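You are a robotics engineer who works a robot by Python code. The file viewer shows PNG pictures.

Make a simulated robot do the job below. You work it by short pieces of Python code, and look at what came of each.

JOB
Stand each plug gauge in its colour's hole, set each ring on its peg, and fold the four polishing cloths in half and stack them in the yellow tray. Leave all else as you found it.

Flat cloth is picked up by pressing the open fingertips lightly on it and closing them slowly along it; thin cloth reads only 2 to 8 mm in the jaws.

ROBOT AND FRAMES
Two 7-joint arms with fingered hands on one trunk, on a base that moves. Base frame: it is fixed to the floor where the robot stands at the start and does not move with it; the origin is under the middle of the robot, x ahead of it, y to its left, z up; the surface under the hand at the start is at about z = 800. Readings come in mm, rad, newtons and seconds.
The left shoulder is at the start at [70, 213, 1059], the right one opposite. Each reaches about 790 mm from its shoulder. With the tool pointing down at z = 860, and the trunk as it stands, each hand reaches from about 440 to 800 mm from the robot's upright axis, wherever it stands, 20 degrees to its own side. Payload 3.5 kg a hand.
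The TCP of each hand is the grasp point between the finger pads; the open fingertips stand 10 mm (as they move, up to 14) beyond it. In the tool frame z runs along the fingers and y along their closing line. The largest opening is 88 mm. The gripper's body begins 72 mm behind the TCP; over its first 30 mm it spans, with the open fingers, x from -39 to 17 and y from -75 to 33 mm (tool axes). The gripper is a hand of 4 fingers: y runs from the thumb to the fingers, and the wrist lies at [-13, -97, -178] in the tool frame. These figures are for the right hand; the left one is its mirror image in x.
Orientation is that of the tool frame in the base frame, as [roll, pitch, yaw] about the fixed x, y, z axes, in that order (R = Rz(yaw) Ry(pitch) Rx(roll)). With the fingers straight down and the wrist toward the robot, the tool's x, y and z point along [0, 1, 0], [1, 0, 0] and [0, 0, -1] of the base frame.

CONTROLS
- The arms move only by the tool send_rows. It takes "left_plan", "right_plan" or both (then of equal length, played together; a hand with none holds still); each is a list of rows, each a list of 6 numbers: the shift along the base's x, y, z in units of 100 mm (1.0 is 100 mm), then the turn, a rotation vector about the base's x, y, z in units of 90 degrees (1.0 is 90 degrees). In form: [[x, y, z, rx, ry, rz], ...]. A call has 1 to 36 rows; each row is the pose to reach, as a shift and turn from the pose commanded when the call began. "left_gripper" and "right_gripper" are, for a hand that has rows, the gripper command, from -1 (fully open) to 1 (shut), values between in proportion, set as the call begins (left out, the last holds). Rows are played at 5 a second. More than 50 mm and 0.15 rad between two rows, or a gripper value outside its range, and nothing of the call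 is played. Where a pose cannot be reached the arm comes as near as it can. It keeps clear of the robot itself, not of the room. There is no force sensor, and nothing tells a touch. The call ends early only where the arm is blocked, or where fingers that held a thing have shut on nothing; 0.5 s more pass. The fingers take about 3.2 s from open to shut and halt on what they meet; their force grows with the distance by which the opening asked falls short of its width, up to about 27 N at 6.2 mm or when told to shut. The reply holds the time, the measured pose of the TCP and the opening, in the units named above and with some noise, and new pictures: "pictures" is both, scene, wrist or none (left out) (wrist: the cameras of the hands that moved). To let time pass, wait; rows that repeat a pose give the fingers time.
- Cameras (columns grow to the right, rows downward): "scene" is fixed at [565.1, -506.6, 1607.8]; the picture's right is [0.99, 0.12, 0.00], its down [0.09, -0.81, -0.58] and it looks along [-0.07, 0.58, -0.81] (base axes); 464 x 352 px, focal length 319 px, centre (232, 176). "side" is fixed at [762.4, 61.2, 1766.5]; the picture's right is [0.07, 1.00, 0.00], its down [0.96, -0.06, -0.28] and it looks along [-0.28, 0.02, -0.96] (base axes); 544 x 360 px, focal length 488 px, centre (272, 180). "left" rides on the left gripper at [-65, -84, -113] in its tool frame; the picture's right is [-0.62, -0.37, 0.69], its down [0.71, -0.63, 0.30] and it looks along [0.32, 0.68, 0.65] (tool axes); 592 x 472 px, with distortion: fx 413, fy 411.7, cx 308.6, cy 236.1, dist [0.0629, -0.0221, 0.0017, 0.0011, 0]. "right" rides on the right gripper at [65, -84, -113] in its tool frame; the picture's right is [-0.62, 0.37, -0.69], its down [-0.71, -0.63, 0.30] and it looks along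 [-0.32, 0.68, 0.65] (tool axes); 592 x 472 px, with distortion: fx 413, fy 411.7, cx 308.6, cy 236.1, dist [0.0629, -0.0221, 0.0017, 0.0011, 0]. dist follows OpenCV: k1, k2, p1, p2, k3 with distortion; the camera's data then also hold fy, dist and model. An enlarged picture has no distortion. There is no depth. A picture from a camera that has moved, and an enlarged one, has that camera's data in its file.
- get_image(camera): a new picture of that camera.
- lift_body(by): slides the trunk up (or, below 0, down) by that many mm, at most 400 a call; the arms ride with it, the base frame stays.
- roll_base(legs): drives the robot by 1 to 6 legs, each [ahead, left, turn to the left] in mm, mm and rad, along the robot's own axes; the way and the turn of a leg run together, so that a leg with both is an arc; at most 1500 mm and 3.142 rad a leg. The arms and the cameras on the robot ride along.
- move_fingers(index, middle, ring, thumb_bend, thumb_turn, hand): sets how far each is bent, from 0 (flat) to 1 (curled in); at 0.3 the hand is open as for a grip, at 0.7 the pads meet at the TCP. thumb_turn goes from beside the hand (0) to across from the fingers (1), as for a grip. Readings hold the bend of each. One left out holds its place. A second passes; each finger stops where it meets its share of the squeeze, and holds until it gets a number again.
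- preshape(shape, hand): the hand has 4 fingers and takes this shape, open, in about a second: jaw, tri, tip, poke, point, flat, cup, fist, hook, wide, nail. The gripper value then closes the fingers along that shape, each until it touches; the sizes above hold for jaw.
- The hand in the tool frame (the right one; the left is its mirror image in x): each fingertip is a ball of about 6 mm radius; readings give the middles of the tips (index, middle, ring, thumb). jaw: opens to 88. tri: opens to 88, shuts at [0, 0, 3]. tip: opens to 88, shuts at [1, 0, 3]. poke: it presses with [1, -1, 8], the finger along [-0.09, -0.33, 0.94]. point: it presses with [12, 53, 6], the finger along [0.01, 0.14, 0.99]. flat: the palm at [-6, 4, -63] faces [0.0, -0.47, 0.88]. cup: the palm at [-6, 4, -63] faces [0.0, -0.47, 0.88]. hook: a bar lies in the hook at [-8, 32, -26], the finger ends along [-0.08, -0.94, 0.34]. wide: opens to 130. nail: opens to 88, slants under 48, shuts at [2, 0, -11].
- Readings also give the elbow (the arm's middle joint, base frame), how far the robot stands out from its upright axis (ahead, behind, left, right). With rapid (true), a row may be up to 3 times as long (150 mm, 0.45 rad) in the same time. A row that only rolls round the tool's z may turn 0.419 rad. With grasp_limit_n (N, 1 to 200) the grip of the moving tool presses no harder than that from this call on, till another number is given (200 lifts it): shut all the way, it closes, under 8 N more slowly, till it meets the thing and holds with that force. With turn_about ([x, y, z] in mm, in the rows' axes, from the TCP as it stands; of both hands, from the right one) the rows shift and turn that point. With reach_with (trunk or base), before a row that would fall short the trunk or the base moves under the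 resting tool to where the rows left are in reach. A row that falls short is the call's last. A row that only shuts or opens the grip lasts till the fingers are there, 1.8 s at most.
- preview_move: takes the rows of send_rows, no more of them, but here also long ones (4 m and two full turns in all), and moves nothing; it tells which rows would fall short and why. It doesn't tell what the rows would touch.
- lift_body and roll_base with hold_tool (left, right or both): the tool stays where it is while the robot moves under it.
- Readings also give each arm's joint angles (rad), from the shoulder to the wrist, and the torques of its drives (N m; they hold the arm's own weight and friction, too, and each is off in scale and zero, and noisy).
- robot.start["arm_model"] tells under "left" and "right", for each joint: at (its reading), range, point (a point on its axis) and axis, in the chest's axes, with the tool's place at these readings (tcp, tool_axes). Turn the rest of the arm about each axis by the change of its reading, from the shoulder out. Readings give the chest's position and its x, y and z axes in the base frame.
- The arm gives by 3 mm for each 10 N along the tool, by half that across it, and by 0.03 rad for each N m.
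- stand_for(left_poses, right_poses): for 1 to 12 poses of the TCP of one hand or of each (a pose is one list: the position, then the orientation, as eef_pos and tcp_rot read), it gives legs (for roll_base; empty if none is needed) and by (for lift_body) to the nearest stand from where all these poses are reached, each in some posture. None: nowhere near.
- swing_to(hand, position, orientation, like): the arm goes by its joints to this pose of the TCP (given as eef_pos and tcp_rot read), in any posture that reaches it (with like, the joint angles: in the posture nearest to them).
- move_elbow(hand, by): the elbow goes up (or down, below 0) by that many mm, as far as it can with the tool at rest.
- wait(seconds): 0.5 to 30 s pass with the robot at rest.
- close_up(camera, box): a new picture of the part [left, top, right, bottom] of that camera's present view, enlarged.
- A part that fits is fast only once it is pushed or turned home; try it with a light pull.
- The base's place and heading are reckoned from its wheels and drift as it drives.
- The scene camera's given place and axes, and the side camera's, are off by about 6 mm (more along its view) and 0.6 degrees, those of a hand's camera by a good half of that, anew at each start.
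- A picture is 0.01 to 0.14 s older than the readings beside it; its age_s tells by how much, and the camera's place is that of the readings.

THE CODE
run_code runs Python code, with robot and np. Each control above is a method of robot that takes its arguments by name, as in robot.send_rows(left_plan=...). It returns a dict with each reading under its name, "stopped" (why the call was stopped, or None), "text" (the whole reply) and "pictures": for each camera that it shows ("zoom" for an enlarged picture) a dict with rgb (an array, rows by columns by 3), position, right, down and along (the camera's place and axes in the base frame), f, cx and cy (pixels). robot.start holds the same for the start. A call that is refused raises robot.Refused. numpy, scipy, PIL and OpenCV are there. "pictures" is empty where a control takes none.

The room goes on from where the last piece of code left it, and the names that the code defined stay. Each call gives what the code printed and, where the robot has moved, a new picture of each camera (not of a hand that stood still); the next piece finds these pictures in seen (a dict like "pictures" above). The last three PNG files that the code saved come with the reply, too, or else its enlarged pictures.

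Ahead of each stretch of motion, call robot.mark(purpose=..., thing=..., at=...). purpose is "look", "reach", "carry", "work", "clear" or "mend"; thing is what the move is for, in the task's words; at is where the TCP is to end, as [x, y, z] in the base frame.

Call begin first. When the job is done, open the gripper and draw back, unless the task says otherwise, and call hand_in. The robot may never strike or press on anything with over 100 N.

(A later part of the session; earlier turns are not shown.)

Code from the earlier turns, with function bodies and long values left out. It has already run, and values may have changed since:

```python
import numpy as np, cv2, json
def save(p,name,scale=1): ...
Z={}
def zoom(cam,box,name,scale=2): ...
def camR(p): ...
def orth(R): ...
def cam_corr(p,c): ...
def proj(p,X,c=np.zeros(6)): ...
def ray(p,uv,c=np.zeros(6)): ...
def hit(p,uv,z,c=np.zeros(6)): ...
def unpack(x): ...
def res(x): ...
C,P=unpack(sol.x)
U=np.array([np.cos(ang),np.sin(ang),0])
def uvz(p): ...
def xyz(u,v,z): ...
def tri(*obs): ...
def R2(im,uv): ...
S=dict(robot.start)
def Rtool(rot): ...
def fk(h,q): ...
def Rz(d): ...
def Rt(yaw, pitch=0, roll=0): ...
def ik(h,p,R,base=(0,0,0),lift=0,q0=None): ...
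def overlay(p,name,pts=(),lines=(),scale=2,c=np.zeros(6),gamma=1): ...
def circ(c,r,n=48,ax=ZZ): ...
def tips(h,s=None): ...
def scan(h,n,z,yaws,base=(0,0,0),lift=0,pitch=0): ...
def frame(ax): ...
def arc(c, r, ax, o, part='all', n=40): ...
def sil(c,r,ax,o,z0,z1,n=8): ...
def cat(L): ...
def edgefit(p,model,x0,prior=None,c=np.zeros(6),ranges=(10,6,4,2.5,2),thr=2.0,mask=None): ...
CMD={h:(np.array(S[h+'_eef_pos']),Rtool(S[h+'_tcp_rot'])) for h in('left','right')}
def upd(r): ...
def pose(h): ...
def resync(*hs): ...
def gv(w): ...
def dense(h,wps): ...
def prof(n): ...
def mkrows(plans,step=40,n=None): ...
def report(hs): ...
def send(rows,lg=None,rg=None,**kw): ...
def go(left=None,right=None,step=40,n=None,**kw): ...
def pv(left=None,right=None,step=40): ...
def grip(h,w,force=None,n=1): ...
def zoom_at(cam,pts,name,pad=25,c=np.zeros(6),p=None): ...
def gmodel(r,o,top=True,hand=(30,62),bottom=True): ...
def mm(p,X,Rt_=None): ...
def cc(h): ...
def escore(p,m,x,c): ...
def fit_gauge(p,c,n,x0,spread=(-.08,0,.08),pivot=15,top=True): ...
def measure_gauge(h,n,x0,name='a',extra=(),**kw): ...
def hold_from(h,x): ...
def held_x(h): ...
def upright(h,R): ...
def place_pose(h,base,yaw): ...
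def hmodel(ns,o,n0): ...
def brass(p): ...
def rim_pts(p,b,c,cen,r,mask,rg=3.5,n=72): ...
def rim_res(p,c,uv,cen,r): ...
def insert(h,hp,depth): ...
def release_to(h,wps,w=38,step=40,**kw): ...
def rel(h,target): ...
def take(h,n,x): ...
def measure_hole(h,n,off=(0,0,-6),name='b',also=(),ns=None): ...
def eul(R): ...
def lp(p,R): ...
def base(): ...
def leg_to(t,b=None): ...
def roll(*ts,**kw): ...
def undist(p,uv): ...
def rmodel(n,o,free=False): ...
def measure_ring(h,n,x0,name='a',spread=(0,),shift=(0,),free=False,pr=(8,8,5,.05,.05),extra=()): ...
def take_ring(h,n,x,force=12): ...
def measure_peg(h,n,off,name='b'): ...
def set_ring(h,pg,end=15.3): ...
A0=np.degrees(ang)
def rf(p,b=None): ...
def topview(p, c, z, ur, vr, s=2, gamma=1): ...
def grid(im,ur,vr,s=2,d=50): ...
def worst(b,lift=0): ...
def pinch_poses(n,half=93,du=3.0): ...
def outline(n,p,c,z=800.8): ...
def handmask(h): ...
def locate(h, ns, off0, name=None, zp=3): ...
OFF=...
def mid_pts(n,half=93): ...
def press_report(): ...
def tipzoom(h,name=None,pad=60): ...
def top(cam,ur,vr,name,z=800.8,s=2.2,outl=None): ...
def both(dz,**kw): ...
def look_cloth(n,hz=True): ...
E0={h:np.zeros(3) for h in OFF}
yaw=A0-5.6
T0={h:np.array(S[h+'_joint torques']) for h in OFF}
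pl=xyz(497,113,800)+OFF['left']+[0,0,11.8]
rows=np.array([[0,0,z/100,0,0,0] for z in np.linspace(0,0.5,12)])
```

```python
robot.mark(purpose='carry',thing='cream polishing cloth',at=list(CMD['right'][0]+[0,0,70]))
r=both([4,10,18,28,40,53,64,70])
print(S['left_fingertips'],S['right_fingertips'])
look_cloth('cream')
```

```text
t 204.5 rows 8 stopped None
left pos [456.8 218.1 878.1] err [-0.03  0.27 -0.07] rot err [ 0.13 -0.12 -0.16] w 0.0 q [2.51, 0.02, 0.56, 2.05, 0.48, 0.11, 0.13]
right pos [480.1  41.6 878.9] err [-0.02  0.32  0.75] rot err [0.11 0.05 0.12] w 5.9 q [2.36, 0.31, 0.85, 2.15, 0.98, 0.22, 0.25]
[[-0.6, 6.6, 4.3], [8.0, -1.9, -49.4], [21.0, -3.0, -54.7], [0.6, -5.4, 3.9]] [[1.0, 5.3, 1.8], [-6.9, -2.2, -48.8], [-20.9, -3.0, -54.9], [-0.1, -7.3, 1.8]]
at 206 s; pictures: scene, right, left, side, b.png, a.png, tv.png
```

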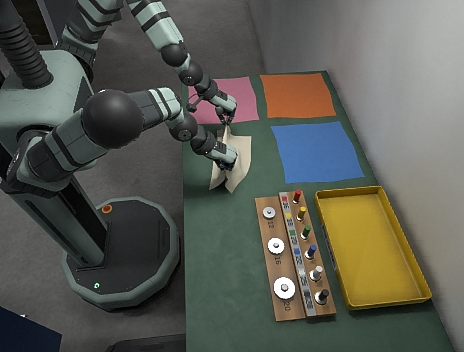

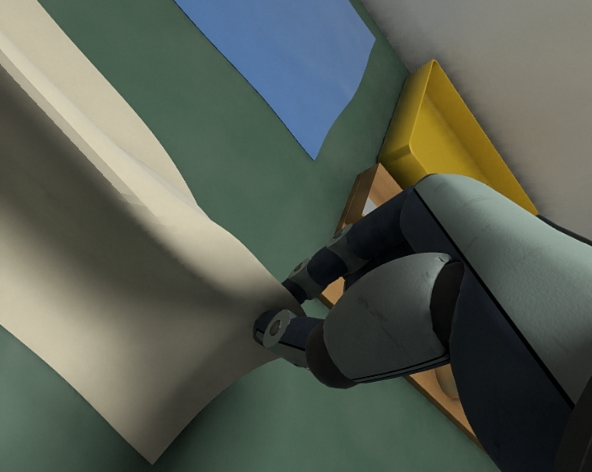

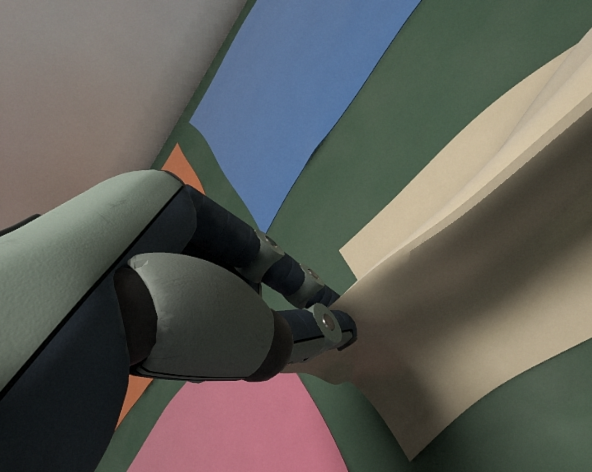

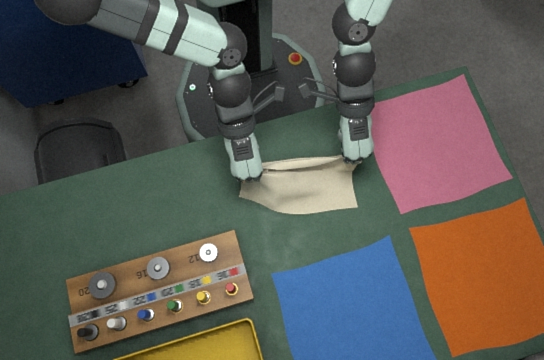

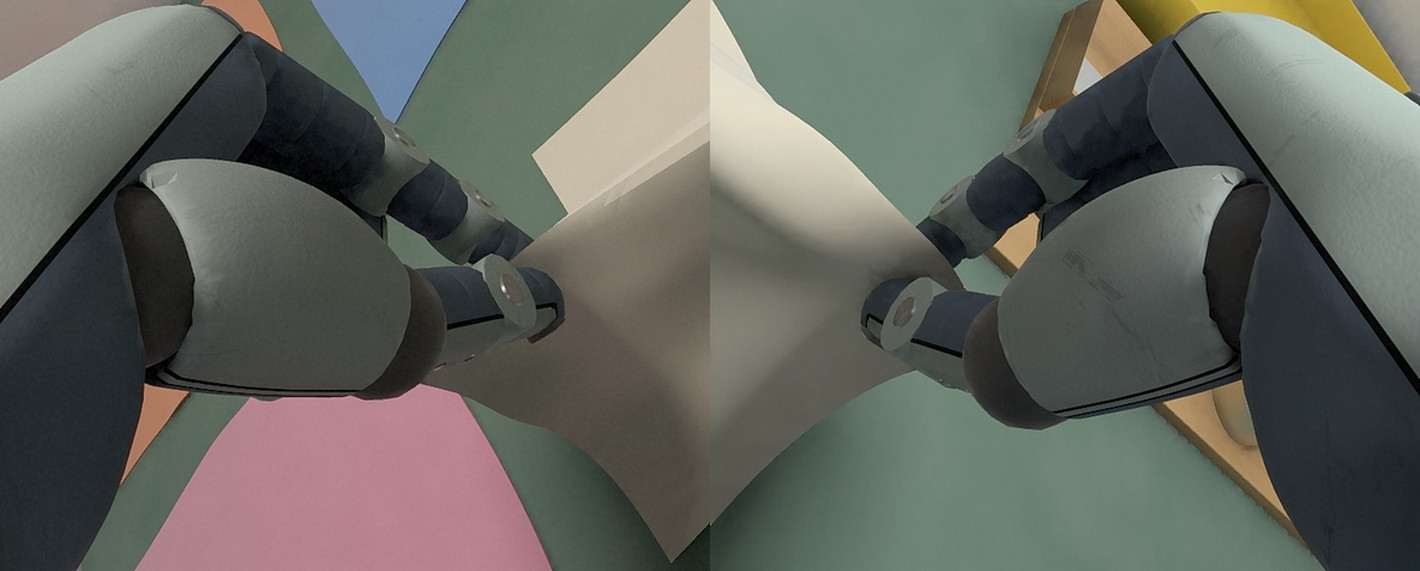

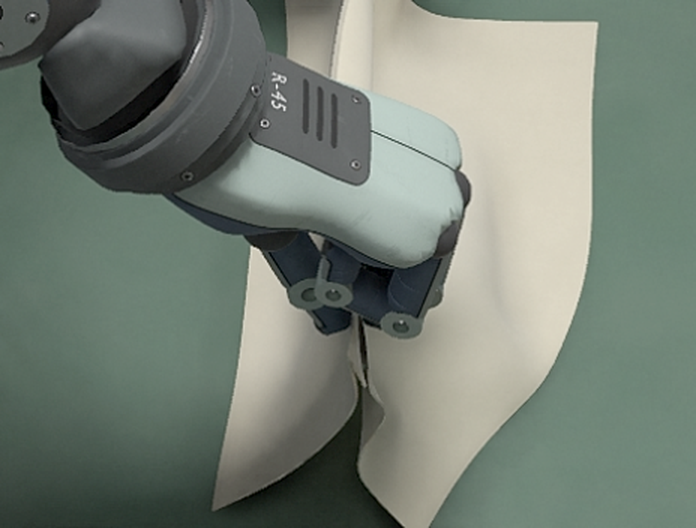

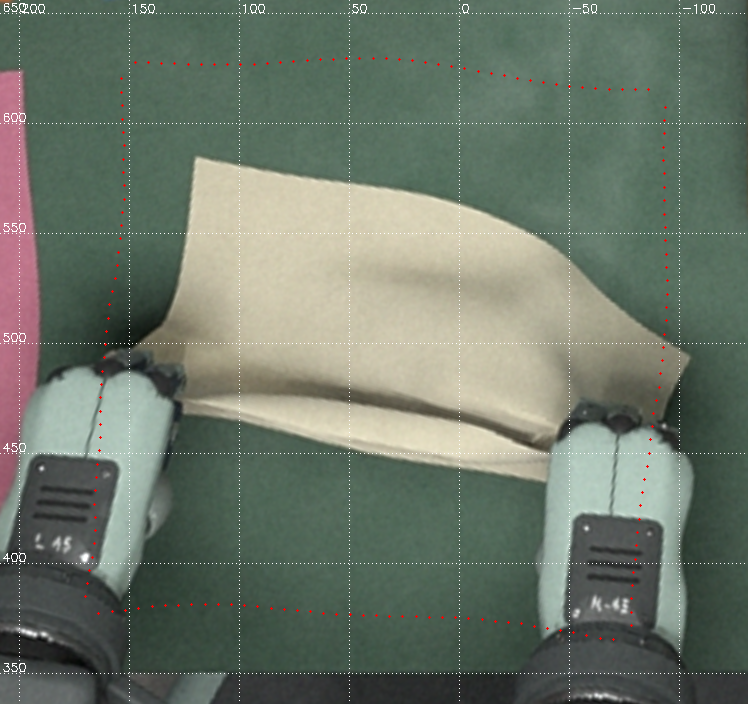

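```python
dL=np.linalg.norm((CMD['left'][0]-OFF['left']-CMD['right'][0]+OFF['right'])[:2]);print(dL)
pl=xyz(515,23+dL/2,1000)+OFF['left'];pr=xyz(515,23-dL/2,1000)+OFF['right']
robot.mark(purpose='carry',thing='cream polishing cloth',at=list(pr))
r=go(left=[CMD['left'][0]+[0,0,50],(pl,Rt(A0,5))],right=[CMD['right'][0]+[0,0,50]+U*8,(pr,Rt(A0,5))],step=22)
print(S['left_fingertips'],S['right_fingertips'])
p=zoom_at('scene',[xyz(515,v,z) for v in (-110,160) for z in (830,1010)],'a',20,c=C['scene']);save((p['rgb']/255.)**0.7*255,'a.png',1.5)
p=zoom_at('side',[xyz(515,v,z) for v in (-110,160) for z in (830,1010)],'b',20,c=C['side']);save((p['rgb']/255.)**0.7*255,'b.png',1.5)
```

```text
181.55026852087002
t 209.2 rows 9 stopped None
left pos [473.9 222.6 995.5] err [-0.31  0.   -0.37] rot err [ 0.07 -0.3   0.02] w 0.0 q [2.77, 0.04, 0.62, 1.97, 0.57, -0.12, 0.18]
right pos [517.   49.5 995.2] err [0.26 0.13 0.05] rot err [-0.11 -0.04 -0.21] w 5.9 q [2.56, 0.39, 0.92, 1.99, 0.98, -0.0, -0.04]
[[-0.6, 6.6, 4.3], [8.0, -1.9, -49.4], [21.0, -3.0, -54.7], [0.6, -5.4, 3.9]] [[1.0, 5.3, 1.8], [-6.9, -2.2, -48.8], [-20.9, -3.0, -54.9], [-0.1, -7.3, 1.8]]
at 210 s; pictures: scene, right, left, side, a.png, b.png
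```

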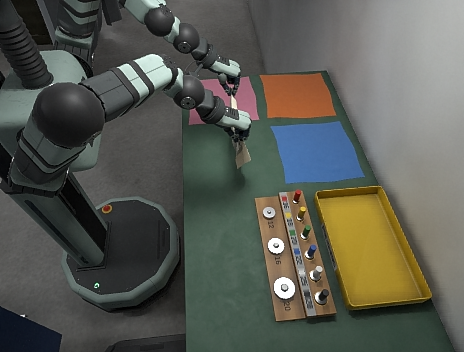

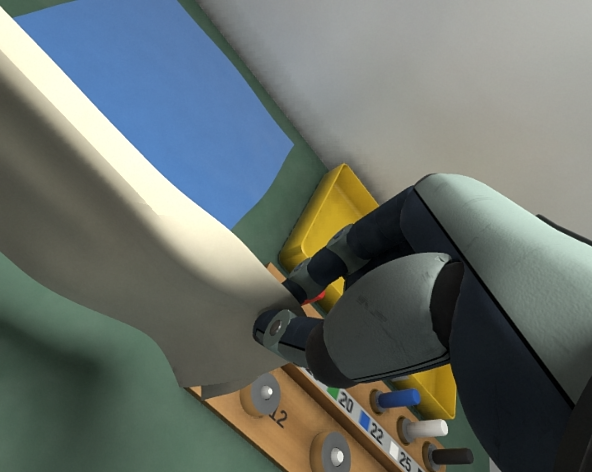

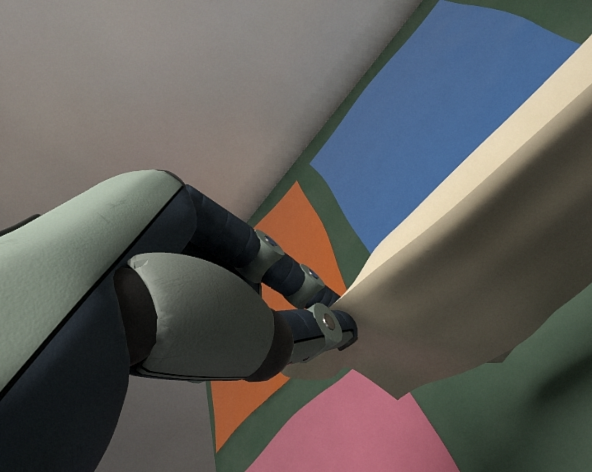

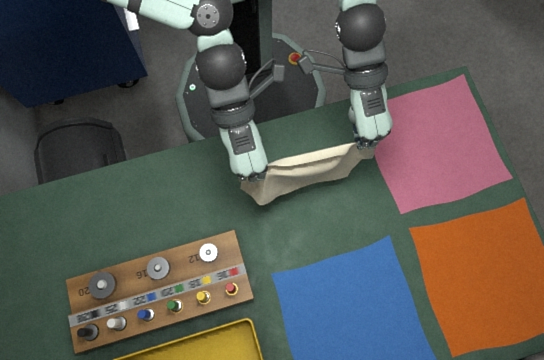

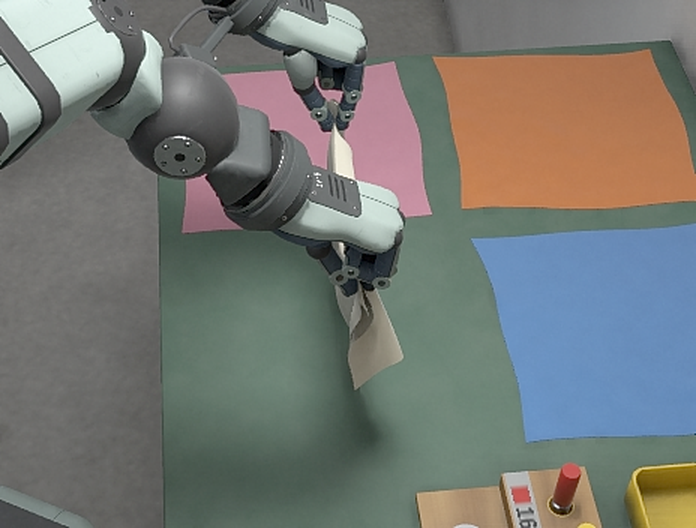

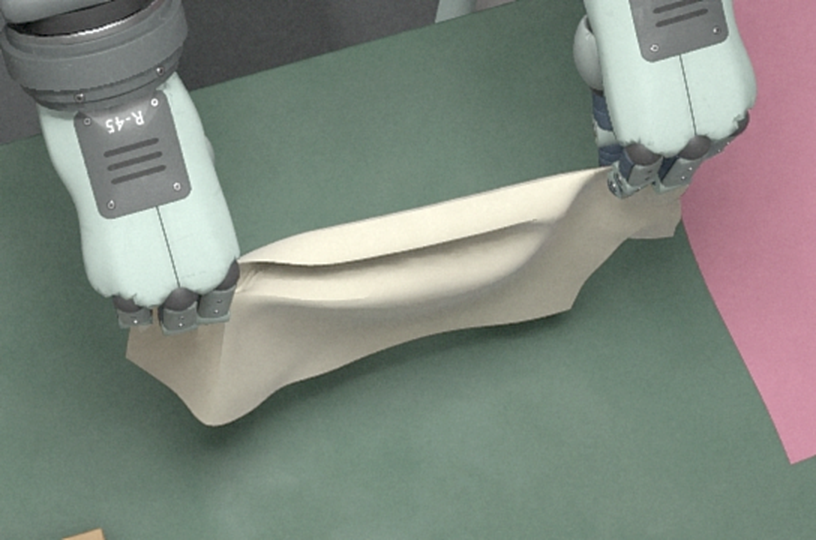

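```python
def tri(obs):
    A=np.zeros((3,3));b=np.zeros(3);rs=[]
    for p,uv,c in obs:
        o,d=ray(p,uv,c);d=d/np.linalg.norm(d);M=np.eye(3)-np.outer(d,d);A+=M;b+=M@o;rs.append((o,M))
    X=np.linalg.solve(A,b);return X,[round(float(np.linalg.norm(M@(X-o))),1) for o,M in rs]
pL=zoom('left',[250,200,592,472],'lz',1.5);pR=zoom('right',[0,200,342,472],'rz',1.5)
for nm,obs in {'far-left':[(seen['left'],(501,362),cc('left')),(Z['b'],(571/1.5,308/1.5),C['side'])],
 'near-left':[(seen['left'],(399,399),cc('left')),(Z['b'],(673/1.5,236/1.5),C['side'])],
 'far-right':[(Z['a'],(355/1.5,388/1.5),C['scene']),(Z['b'],(127/1.5,357/1.5),C['side'])],
 'far-right2':[(Z['a'],(355/1.5,388/1.5),C['scene']),(seen['right'],(204,398),cc('right'))],
 'near-right':[(Z['a'],(349/1.5,328/1.5),C['scene']),(seen['right'],(180,386),cc('right'))]}.items():
    X,e=tri(obs);print(nm,uvz(X),e)
```

```text
lz 730.3 103.3 65.1 (476, 592, 3)
rz 730.8 532.9 64.9 (476, 592, 3)
far-left [526.58 111.8  835.45] [2.2, 2.2]
near-left [521.82 155.17 892.21] [1.1, 1.1]
far-right [509.88 -98.28 912.3 ] [0.5, 0.5]
far-right2 [509.44 -96.16 909.72] [0.3, 0.3]
near-right [500.35 -66.92 942.25] [8.4, 8.4]
at 213 s; pictures: lz.png, rz.png
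```

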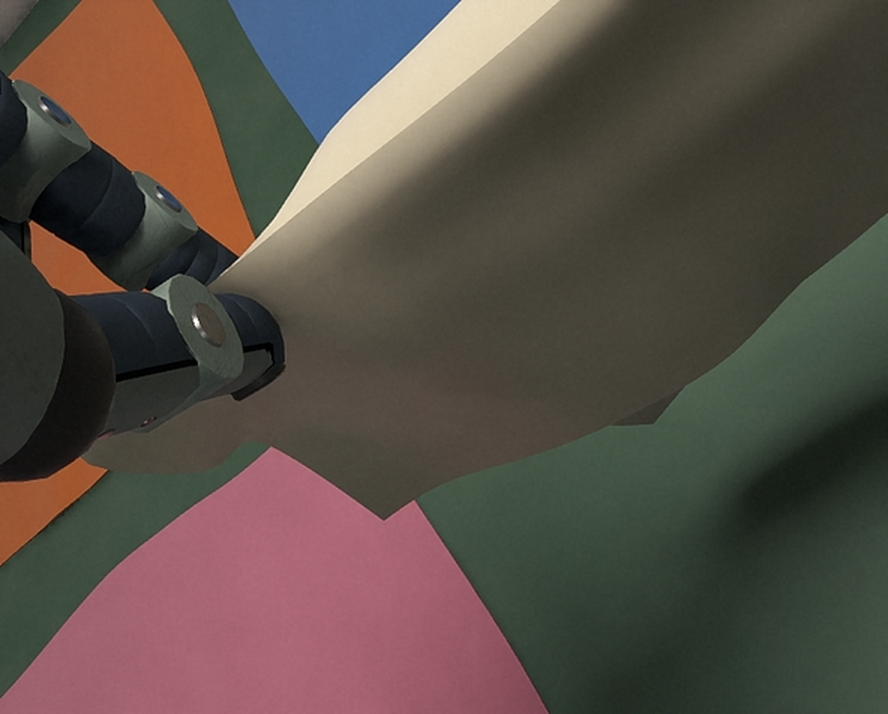

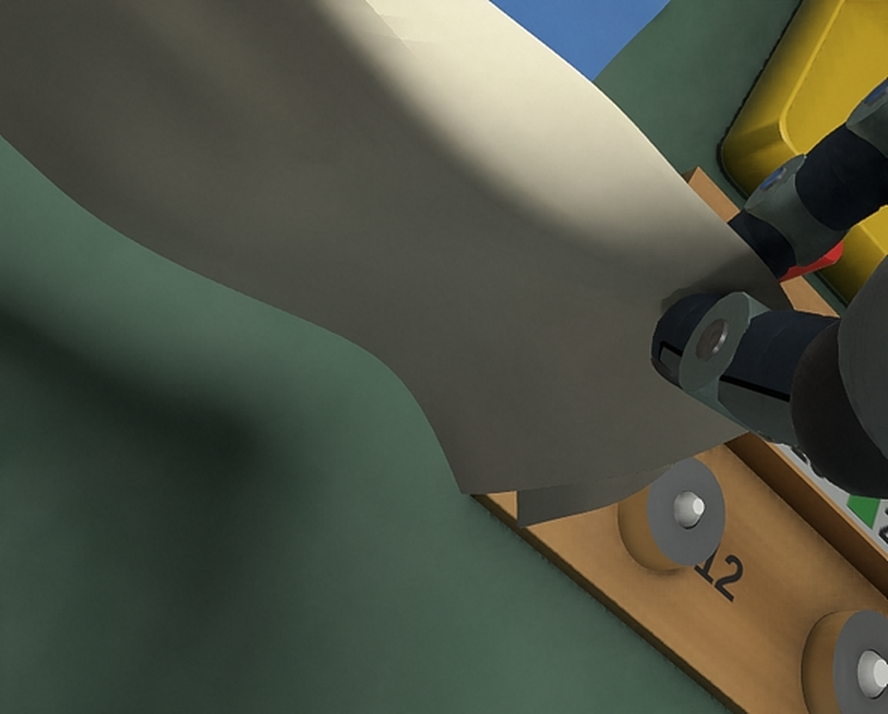

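```python
def path2(pts,vc,d,dzr=None):
    # pts: (u,z,pitch) true-world
    out={}
    for h,sg in(('left',1),('right',-1)):
        out[h]=[(xyz(u,vc+sg*d/2,z+(dzr[i] if dzr and h=='right' else 0))+OFF[h],Rt(A0,pt)) for i,(u,z,pt) in enumerate(pts)]
    return out
W=path2([(590,990,8),(618,972,8)],23,dL,[-10,-20])
W2=path2([(590,950,8),(545,905,6),(505,865,3),(475,832,1),(455,818,0)],23,dL,[-20,-20,-14,-5,0])
pv(left=W['left']+W2['left'],right=W['right']+W2['right'])
robot.mark(purpose='mend',thing='cream polishing cloth',at=list(W2['right'][-1][0]))
r=go(left=W['left']+W2['left'],right=W['right']+W2['right'],step=14)
look_cloth('cream')
```

```text
every row is in reach
left fingertips at the last pose, as now bent (base frame): [[422.0, 209.0, 810.0], [412.0, 216.0, 863.0], [408.0, 229.0, 869.0], [411.0, 208.0, 811.0]]
right fingertips at the last pose, as now bent (base frame): [[463.0, 38.0, 811.0], [458.0, 29.0, 862.0], [460.0, 15.0, 868.0], [451.0, 34.0, 811.0]]
t 221.0 rows 27 stopped None
left pos [415.  209.  813.9] err [-0.72 -0.22  0.03] rot err [ 0.07 -0.31  0.02] w 0.0 q [2.39, -0.1, 0.58, 2.18, 0.6, 0.36, 0.43]
right pos [458.7  36.3 813.6] err [0.45 0.3  0.45] rot err [ 0.24 -0.27 -0.09] w 5.9 q [2.21, 0.29, 0.77, 2.23, 0.89, 0.47, 0.22]
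at 221 s; pictures: scene, right, left, side, b.png, a.png, tv.png
```

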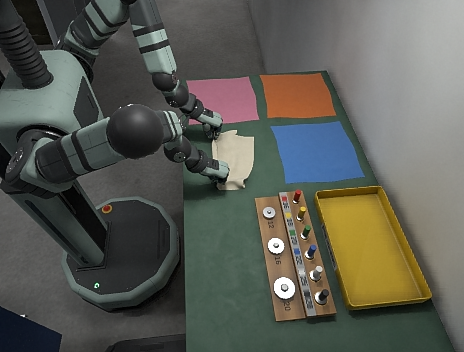

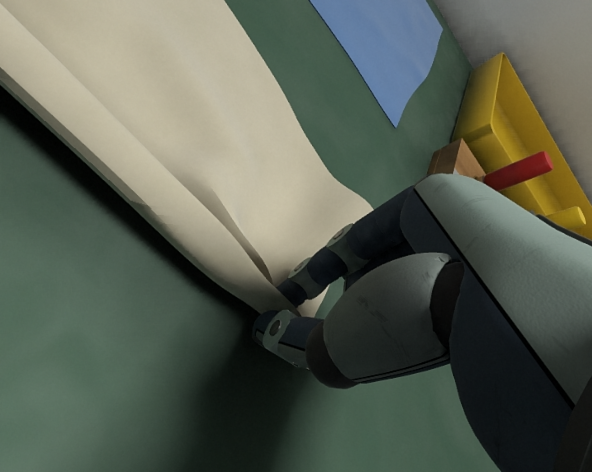

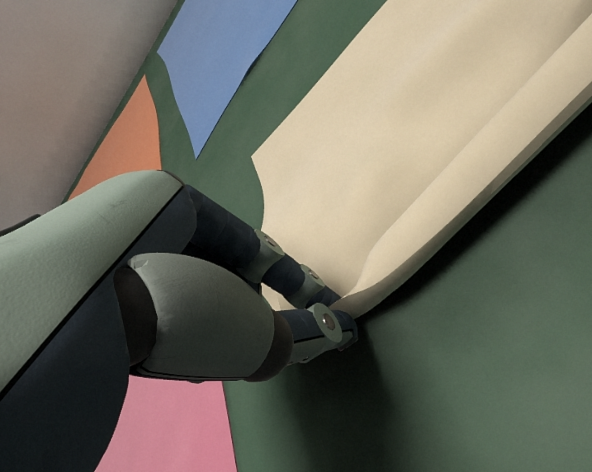

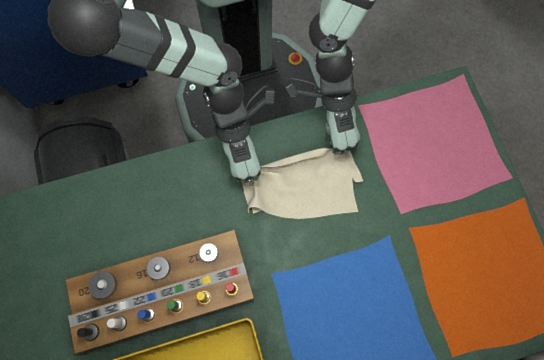

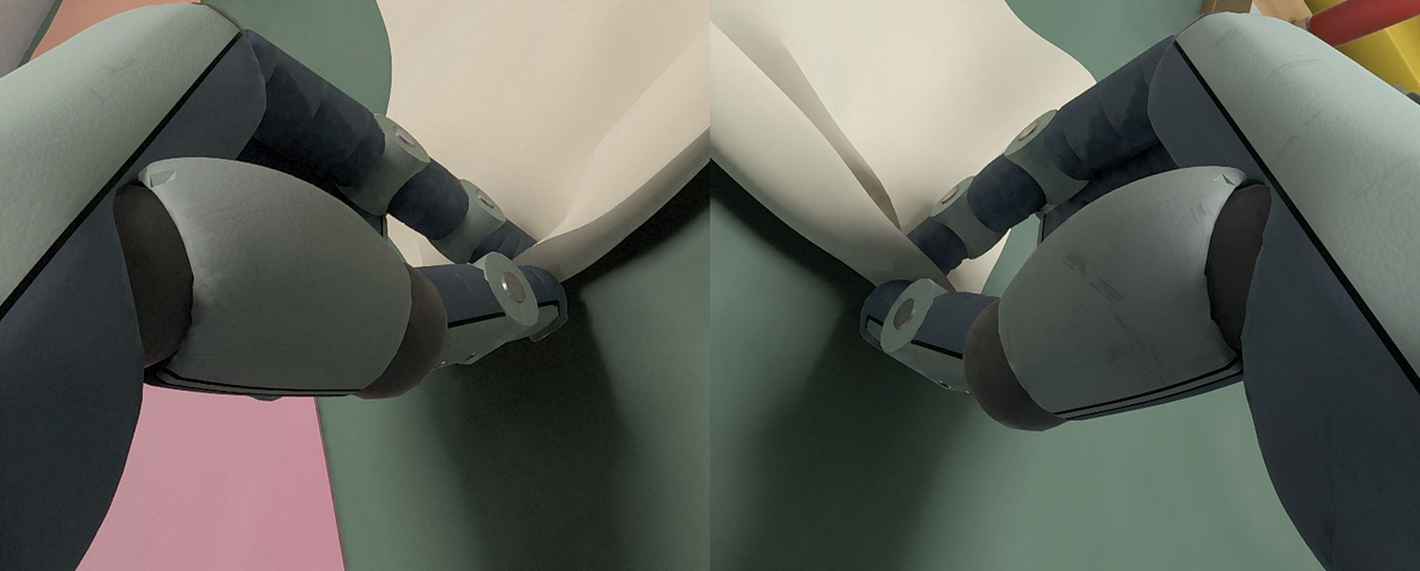

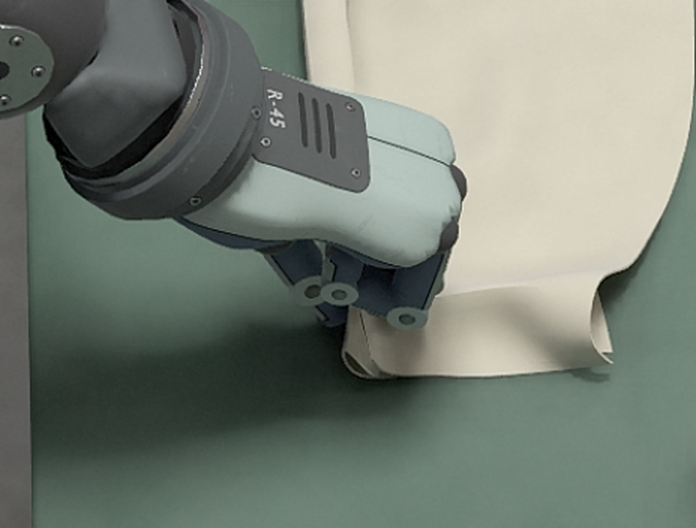

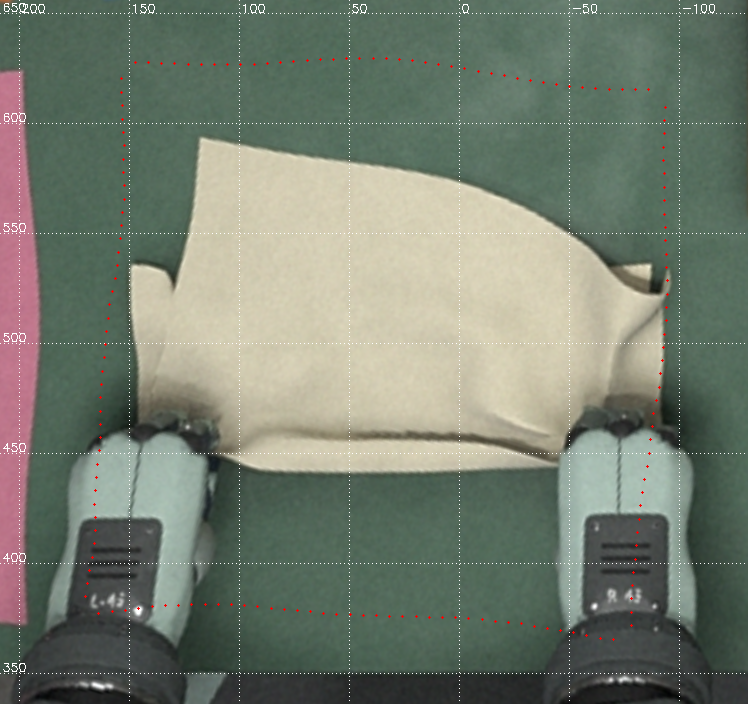

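```python
def okp(h,u,v,z,b,lift,yw=A0,ps=(0,10,20,30,45,60)):
    out=[]
    for pt in ps:
        e=min(ik(h,xyz(u,v,z),Rt(yw,pt),b,lift,q0)[0] for q0 in (None,S[h+'_joint angles']))
        out.append('%d'%pt if e<3 else '.')
    return ' '.join(out)
for bu,bv,hd in((170,-90,-10),(210,-90,-15)):
  b=np.r_[xyz(bu,bv,0)[:2],A0+hd]
  for lift in(0,80):
    print('stand',bu,bv,hd,'lift',lift)
    for u,z in((760,1110),(775,1030),(890,1100),(900,1040),(885,915),(785,915),(790,818),(880,818)):
        print('  ',u,z,'L:',okp('left',u,-200,z,b,lift),' R:',okp('right',u,-410,z,b,lift))
```

```text
stand 170 -90 -10 lift 0
   760 1110 L: 0 10 20 30 45 60  R: 0 10 20 30 45 60
   775 1030 L: 0 10 20 30 45 .  R: 0 10 20 30 45 60
   890 1100 L: . . . 30 45 60  R: . . 20 30 45 60
   900 1040 L: . 10 20 30 45 60  R: . . 20 30 45 60
   885 915 L: 0 10 20 30 45 60  R: 0 10 20 30 45 60
   785 915 L: 0 10 20 30 45 60  R: 0 10 20 30 45 60
   790 818 L: 0 10 20 30 45 60  R: 0 10 20 30 45 60
   880 818 L: . 10 20 30 45 60  R: 0 10 20 30 45 60
stand 170 -90 -10 lift 80
   760 1110 L: 0 10 20 30 45 .  R: 0 10 20 30 45 60
   775 1030 L: 0 10 20 30 45 60  R: 0 10 20 30 45 60
   890 1100 L: . . 20 30 45 60  R: . 10 20 30 45 60
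   900 1040 L: . . 20 30 45 60  R: . 10 20 30 45 60
   885 915 L: . 10 20 30 45 60  R: . 10 20 30 45 60
   785 915 L: 0 10 20 30 45 60  R: 0 10 20 30 45 60
   790 818 L: 0 10 20 30 45 60  R: 0 10 20 30 45 60
   880 818 L: . 10 20 30 45 60  R: . 10 20 30 45 60
stand 210 -90 -15 lift 0
   760 1110 L: 0 10 20 30 45 60  R: 0 10 20 30 45 60
   775 1030 L: 0 10 20 30 45 .  R: 0 10 20 30 45 60
   890 1100 L: 0 10 20 30 45 60  R: . 10 20 30 45 60
   900 1040 L: 0 10 20 30 45 60  R: . 10 20 30 45 60
   885 915 L: 0 10 20 30 45 60  R: 0 10 20 30 45 60
   785 915 L: 0 10 20 30 . 60  R: 0 10 20 30 45 60
   790 818 L: 0 10 20 30 45 60  R: 0 10 20 30 45 60
   880 818 L: 0 10 20 30 45 60  R: 0 10 20 30 45 60
stand 210 -90 -15 lift 80
   760 1110 L: 0 10 20 30 45 .  R: 0 10 20 30 45 60
   775 1030 L: 0 10 20 30 45 60  R: 0 10 20 30 45 60
   890 1100 L: 0 10 20 30 45 60  R: 0 10 20 30 45 60
   900 1040 L: 0 10 20 30 45 60  R: 0 10 20 30 45 60
   885 915 L: 0 10 20 30 45 60  R: 0 10 20 30 45 60
   785 915 L: 0 10 20 30 . 60  R: 0 10 20 30 45 60
   790 818 L: 0 10 20 30 45 60  R: 0 10 20 30 45 60
   880 818 L: 0 10 20 30 45 60  R: 0 10 20 30 45 60
at 221 s; pictures: none, as the robot has not moved
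```

```python
pl=xyz(567,101,830)+OFF['left'];pr=xyz(495,-66,850)+OFF['right']
robot.mark(purpose='mend',thing='cream polishing cloth',at=list(pl))
r=send({h:np.zeros((3,6)) for h in OFF},lg=32,rg=32)
r=go(left=[CMD['left'][0]+[0,0,25],xyz(510,108,853)+OFF['left'],(pl,Rt(A0-8,-0.8))],right=[CMD['right'][0]+[0,0,28],(pr,Rt(A0-10,0))],step=22)
print(S['left_fingertips'],S['right_fingertips'])
look_cloth('cream')
```

```text
t 222.6 rows 3 stopped None
right pos [458.6  36.4 813.5] err [0.35 0.4  0.35] rot err [ 0.24 -0.27 -0.09] w 31.9 q [2.21, 0.29, 0.77, 2.23, 0.89, 0.47, 0.22]
left pos [415.1 209.1 814.1] err [-0.62 -0.12  0.23] rot err [ 0.07 -0.31  0.02] w 33.5 q [2.39, -0.1, 0.58, 2.18, 0.6, 0.36, 0.42]
t 225.2 rows 10 stopped None
left pos [527.1 221.6 826.2] err [-0.65 -0.14  0.33] rot err [ 0.01 -0.08  0.35] w 33.5 q [2.26, -0.04, 0.48, 1.72, 0.39, 0.08, -0.01]
right pos [497.2  46.9 845.9] err [0.35 0.26 0.75] rot err [0.1  0.21 0.05] w 31.9 q [2.26, 0.24, 0.81, 2.05, 0.98, 0.26, 0.31]
[[-0.4, 22.4, 3.1], [7.1, -3.0, -40.8], [21.2, -5.7, -46.3], [0.5, -23.3, 3.1]] [[-0.1, 22.1, 3.0], [-6.6, -3.3, -40.0], [-21.1, -5.9, -46.3], [-0.3, -22.5, 3.0]]
at 225 s; pictures: scene, right, left, side, b.png, a.png, tv.png
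```

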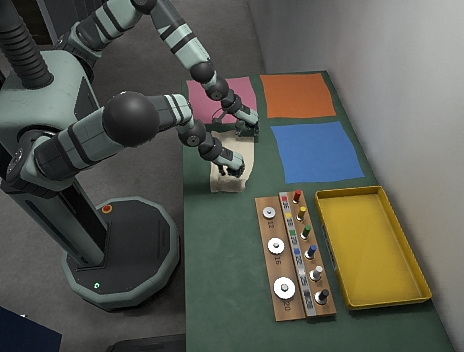

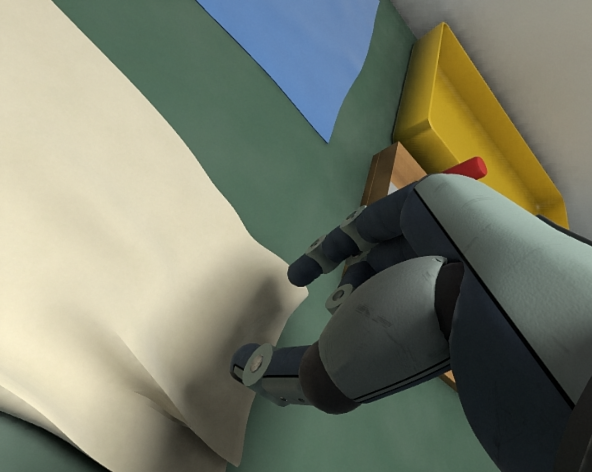

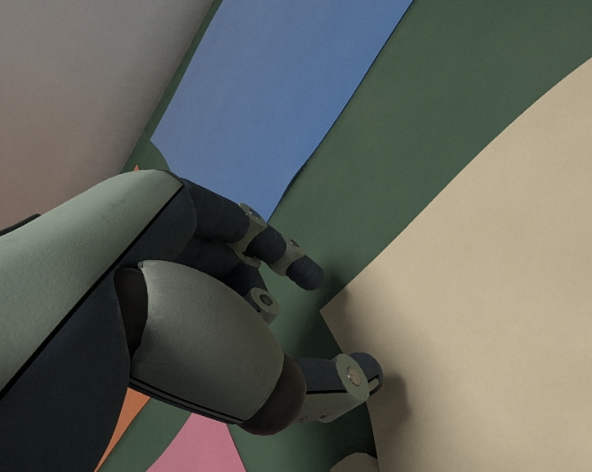

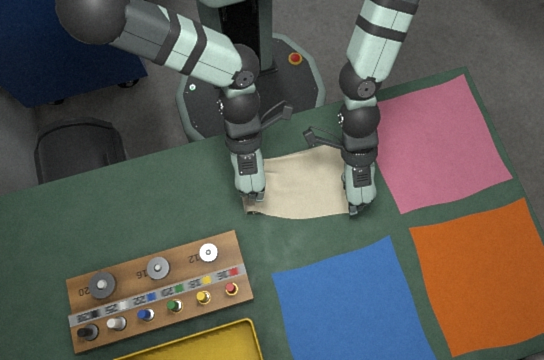

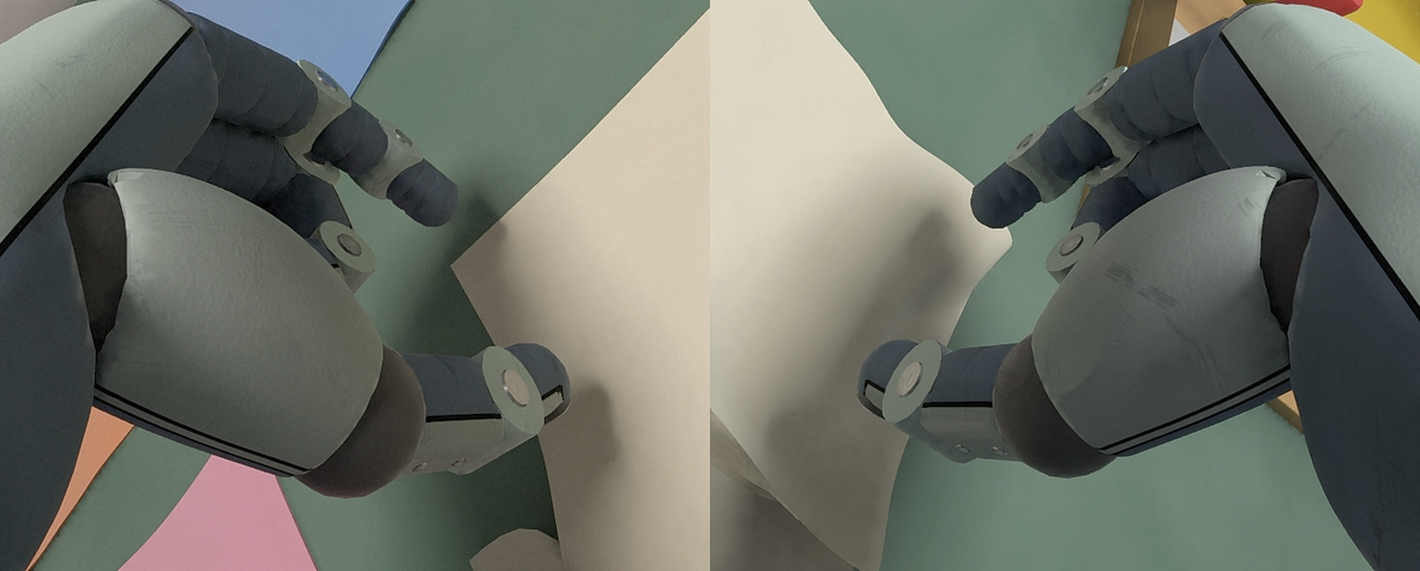

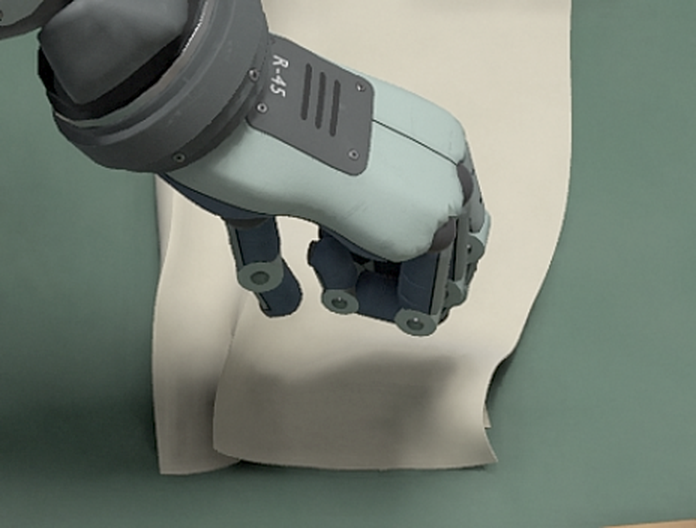

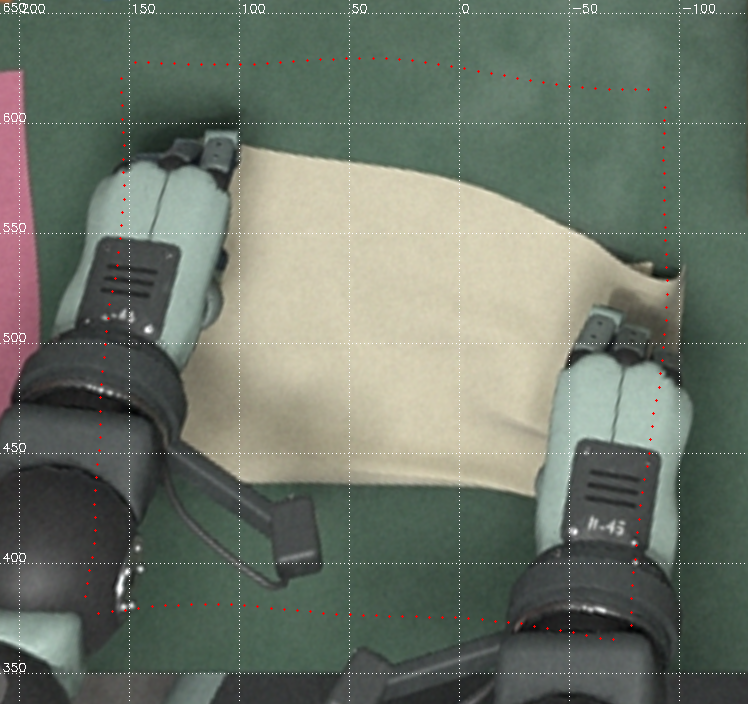

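```python
pl_=seen['left'];pr_=seen['right']
for uv in [(320,311),(400,235),(365,395),(380,470)]: print('L',uv,uvz(hit(pl_,uv,797,cc('left'))-OFF['left']))
print([uvz(t-OFF['left']) for t in tips('left')[[0,3]]])
print(tri([(Z['a'],(497/1.5,462/1.5),C['scene']),(Z['tv'],proj(Z['tv'],np.array([xyz(536,-102,800.8)]),C['side'])[0],C['side'])]))
X,e=tri([(Z['a'],(497/1.5,462/1.5),C['scene']),(Z['tv'],proj(Z['tv'],np.array([xyz(536,-102,800.8)]),C['side'])[0],C['side'])]);print(uvz(X))
X,e=tri([(Z['a'],(490/1.5,428/1.5),C['scene']),(Z['tv'],proj(Z['tv'],np.array([xyz(536,-87,800.8)]),C['side'])[0],C['side'])]);print(uvz(X),e)
X,e=tri([(Z['a'],(490/1.5,385/1.5),C['scene']),(Z['tv'],proj(Z['tv'],np.array([xyz(529,-92,800.8)]),C['side'])[0],C['side'])]);print(uvz(X),e)
for uv in [(497,462),(400,470),(300,468),(225,457),(162,473),(238,464)]: print(uv,uvz(hit(Z['a'],np.array(uv)/1.5,801,C['scene'])))
for uv in [(307,294),(270,352),(240,464)]: print('R',uv,uvz(hit(pr_,uv,798,cc('right'))-OFF['right']))
p=zoom_at('side',[xyz(u,v,800) for u in(480,560) for v in(-120,-50)],'sz',2,c=C['side']);save(p,'sz.png',1.3)
```

```text
L (320, 311) [593.44 115.01 801.13]
L (400, 235) [584.03  64.72 801.13]
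L (365, 395) [550.34 120.44 801.13]
L (380, 470) [527.77 132.49 801.13]
[array([588.45,  97.64, 826.95]), array([543.28, 104.61, 827.52])]
(array([545.91,  20.08, 802.82]), [0.2, 0.2])
[ 536.65 -102.12  802.82]
[536.25 -87.2  800.11] [0.5, 0.5]
[535.4  -92.32 830.46] [0.6, 0.6]
(497, 462) [ 537.05 -101.06  801.  ]
(400, 470) [ 506.46 -100.98  801.  ]
(300, 468) [475.41 -97.09 801.  ]
(225, 457) [452.38 -90.61 801.  ]
(162, 473) [432.33 -94.62 801.  ]
(238, 464) [456.23 -93.65 801.  ]
R (307, 294) [ 542.63 -107.67  802.85]
R (270, 352) [500.72 -96.63 802.85]
R (240, 464) [ 450.58 -100.84  802.85]
at 225 s; pictures: sz.png
```

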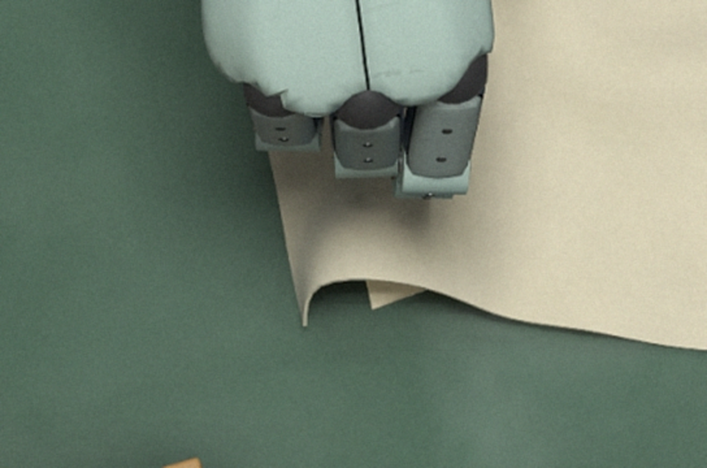

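```python
for h in OFF: T0[h]=np.array(S[h+'_joint torques'])
pl=xyz(564,98,812)+OFF['left'];pr=xyz(522,-90,814.5)+OFF['right']
robot.mark(purpose='mend',thing='cream polishing cloth',at=list(pr))
r=go(left=[(pl,Rt(A0-8,-0.8))],right=[(xyz(520,-87,842)+OFF['right'],Rt(A0-2,2)),(pr,Rt(A0,2))],step=12)
press_report()
look_cloth('cream')
```

```text
t 227.6 rows 9 stopped None
left pos [524.8 217.7 808.8] err [-0.69 -0.44  0.93] rot err [ 0.01 -0.08  0.35] w 33.7 q [2.22, -0.06, 0.48, 1.71, 0.39, 0.12, 0.0]
right pos [528.6  29.5 809.6] err [ 0.08  0.23 -0.05] rot err [ 0.02 -0.09 -0.21] w 31.9 q [2.16, 0.36, 0.7, 2.0, 0.75, 0.42, -0.06]
right rise [ 0.08  0.23 -0.05] dtorque [ 0.82 -1.23  0.55  0.12 -0.27  0.01  0.04] [[-0.1, 22.1, 3.0], [-6.6, -3.3, -40.0], [-21.1, -5.9, -46.3], [-0.3, -22.5, 3.0]]
left rise [-0.69 -0.44  0.93] dtorque [ 0.1   0.25  0.24  0.61 -0.01 -0.34 -0.04] [[-0.4, 22.4, 3.1], [7.1, -3.0, -40.8], [21.2, -5.7, -46.3], [0.5, -23.3, 3.1]]
at 228 s; pictures: scene, right, left, side, b.png, a.png, tv.png
```

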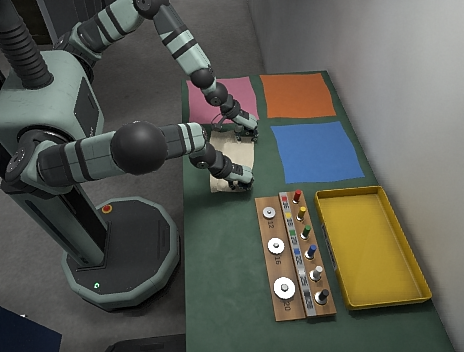

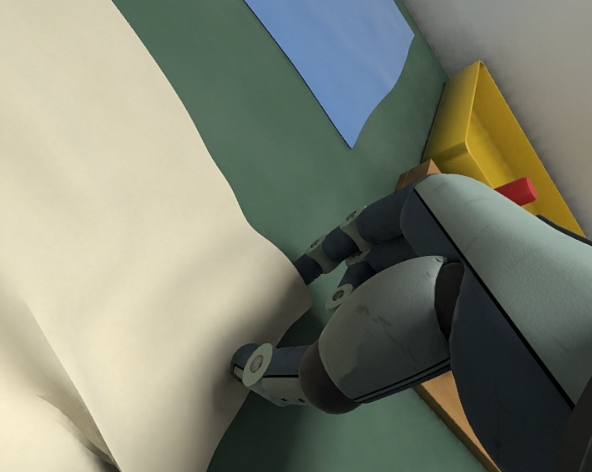

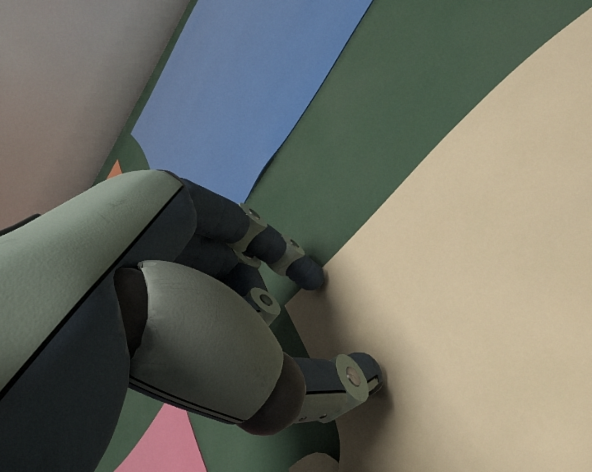

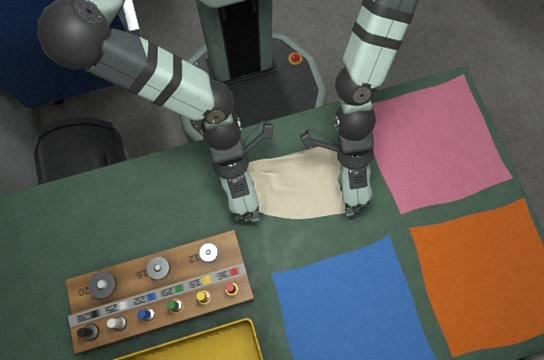

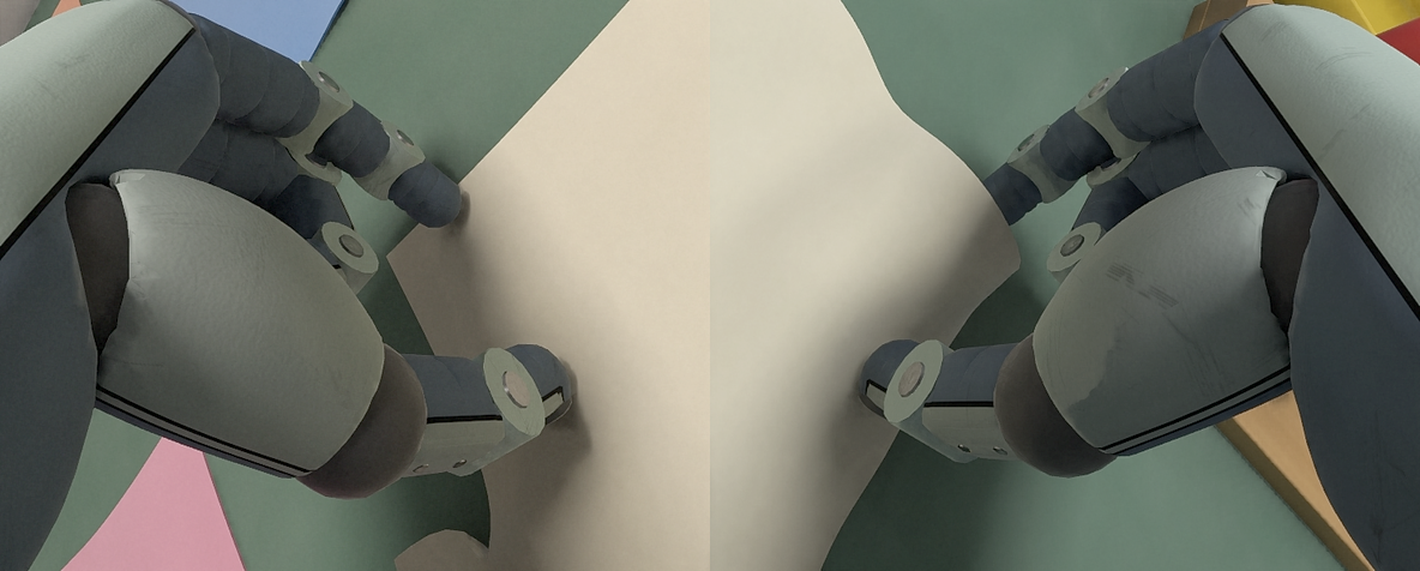

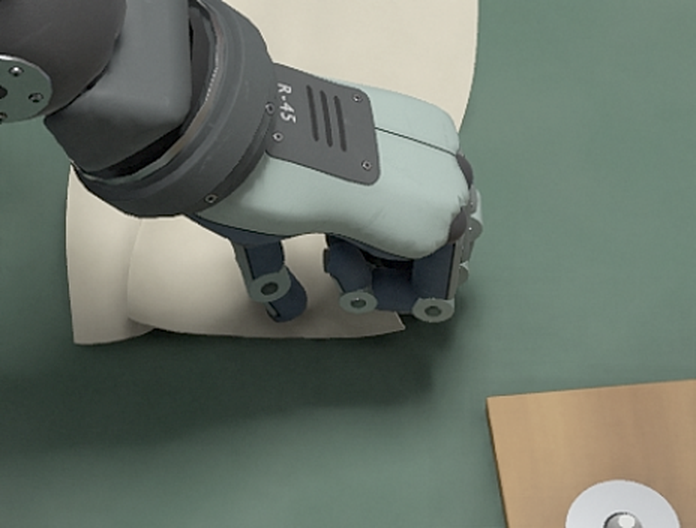

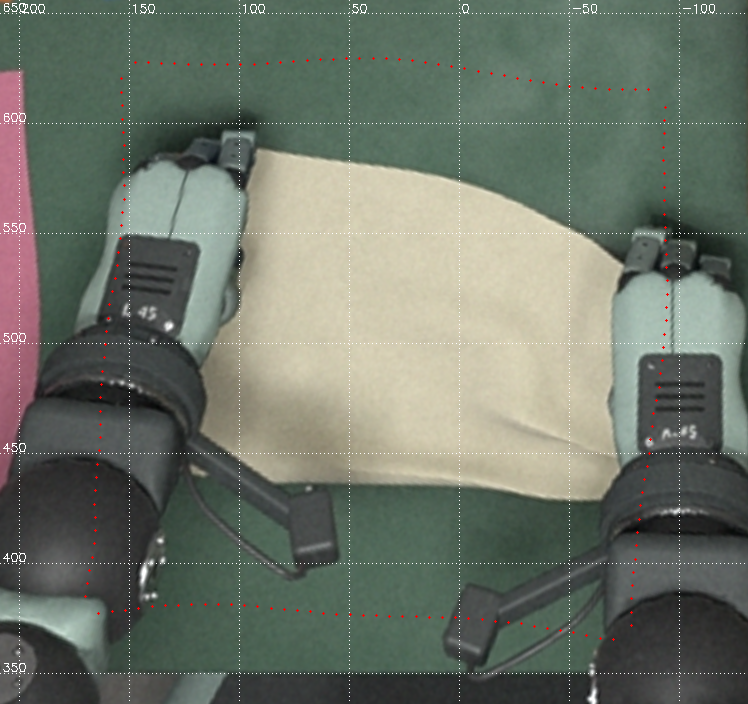

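```python
zl=np.linspace(0,0.5,8);zr=np.array([-1.2,-1.2,-1.2,-1,-.8,-.5,-.3,0])
r=send({'left':np.array([[0,0,z/100,0,0,0] for z in zl]),'right':np.array([[0,0,z/100,0,0,0] for z in zr])},lg=0,rg=0,grasp_limit_n=7)
press_report()
look_cloth('cream')
```

```text
t 229.8 rows 8 stopped None
left pos [525.5 217.5 809.1] err [ 0.01 -0.64  0.73] rot err [ 0.02 -0.19  0.06] w 0.0 q [2.22, -0.06, 0.48, 1.71, 0.39, 0.12, -0.01]
right pos [528.3  29.4 810.1] err [-0.22  0.13  0.45] rot err [ 0.02 -0.09 -0.21] w 0.0 q [2.17, 0.36, 0.7, 2.0, 0.75, 0.42, -0.06]
right rise [-0.22  0.13  0.45] dtorque [ 1.42 -0.38  0.28  0.57 -0.16  0.02  0.02] [[1.3, 5.1, 3.7], [-6.6, -2.8, -41.7], [-20.2, -5.8, -49.1], [-0.2, -4.7, 4.7]]
left rise [ 0.01 -0.64  0.73] dtorque [-1.2   0.44  0.09  1.07 -0.12 -0.57 -0.04] [[-0.6, 7.2, 4.5], [6.9, -2.6, -41.6], [21.4, -6.3, -49.8], [0.4, -0.1, 2.7]]
at 230 s; pictures: scene, right, left, side, b.png, a.png, tv.png
```

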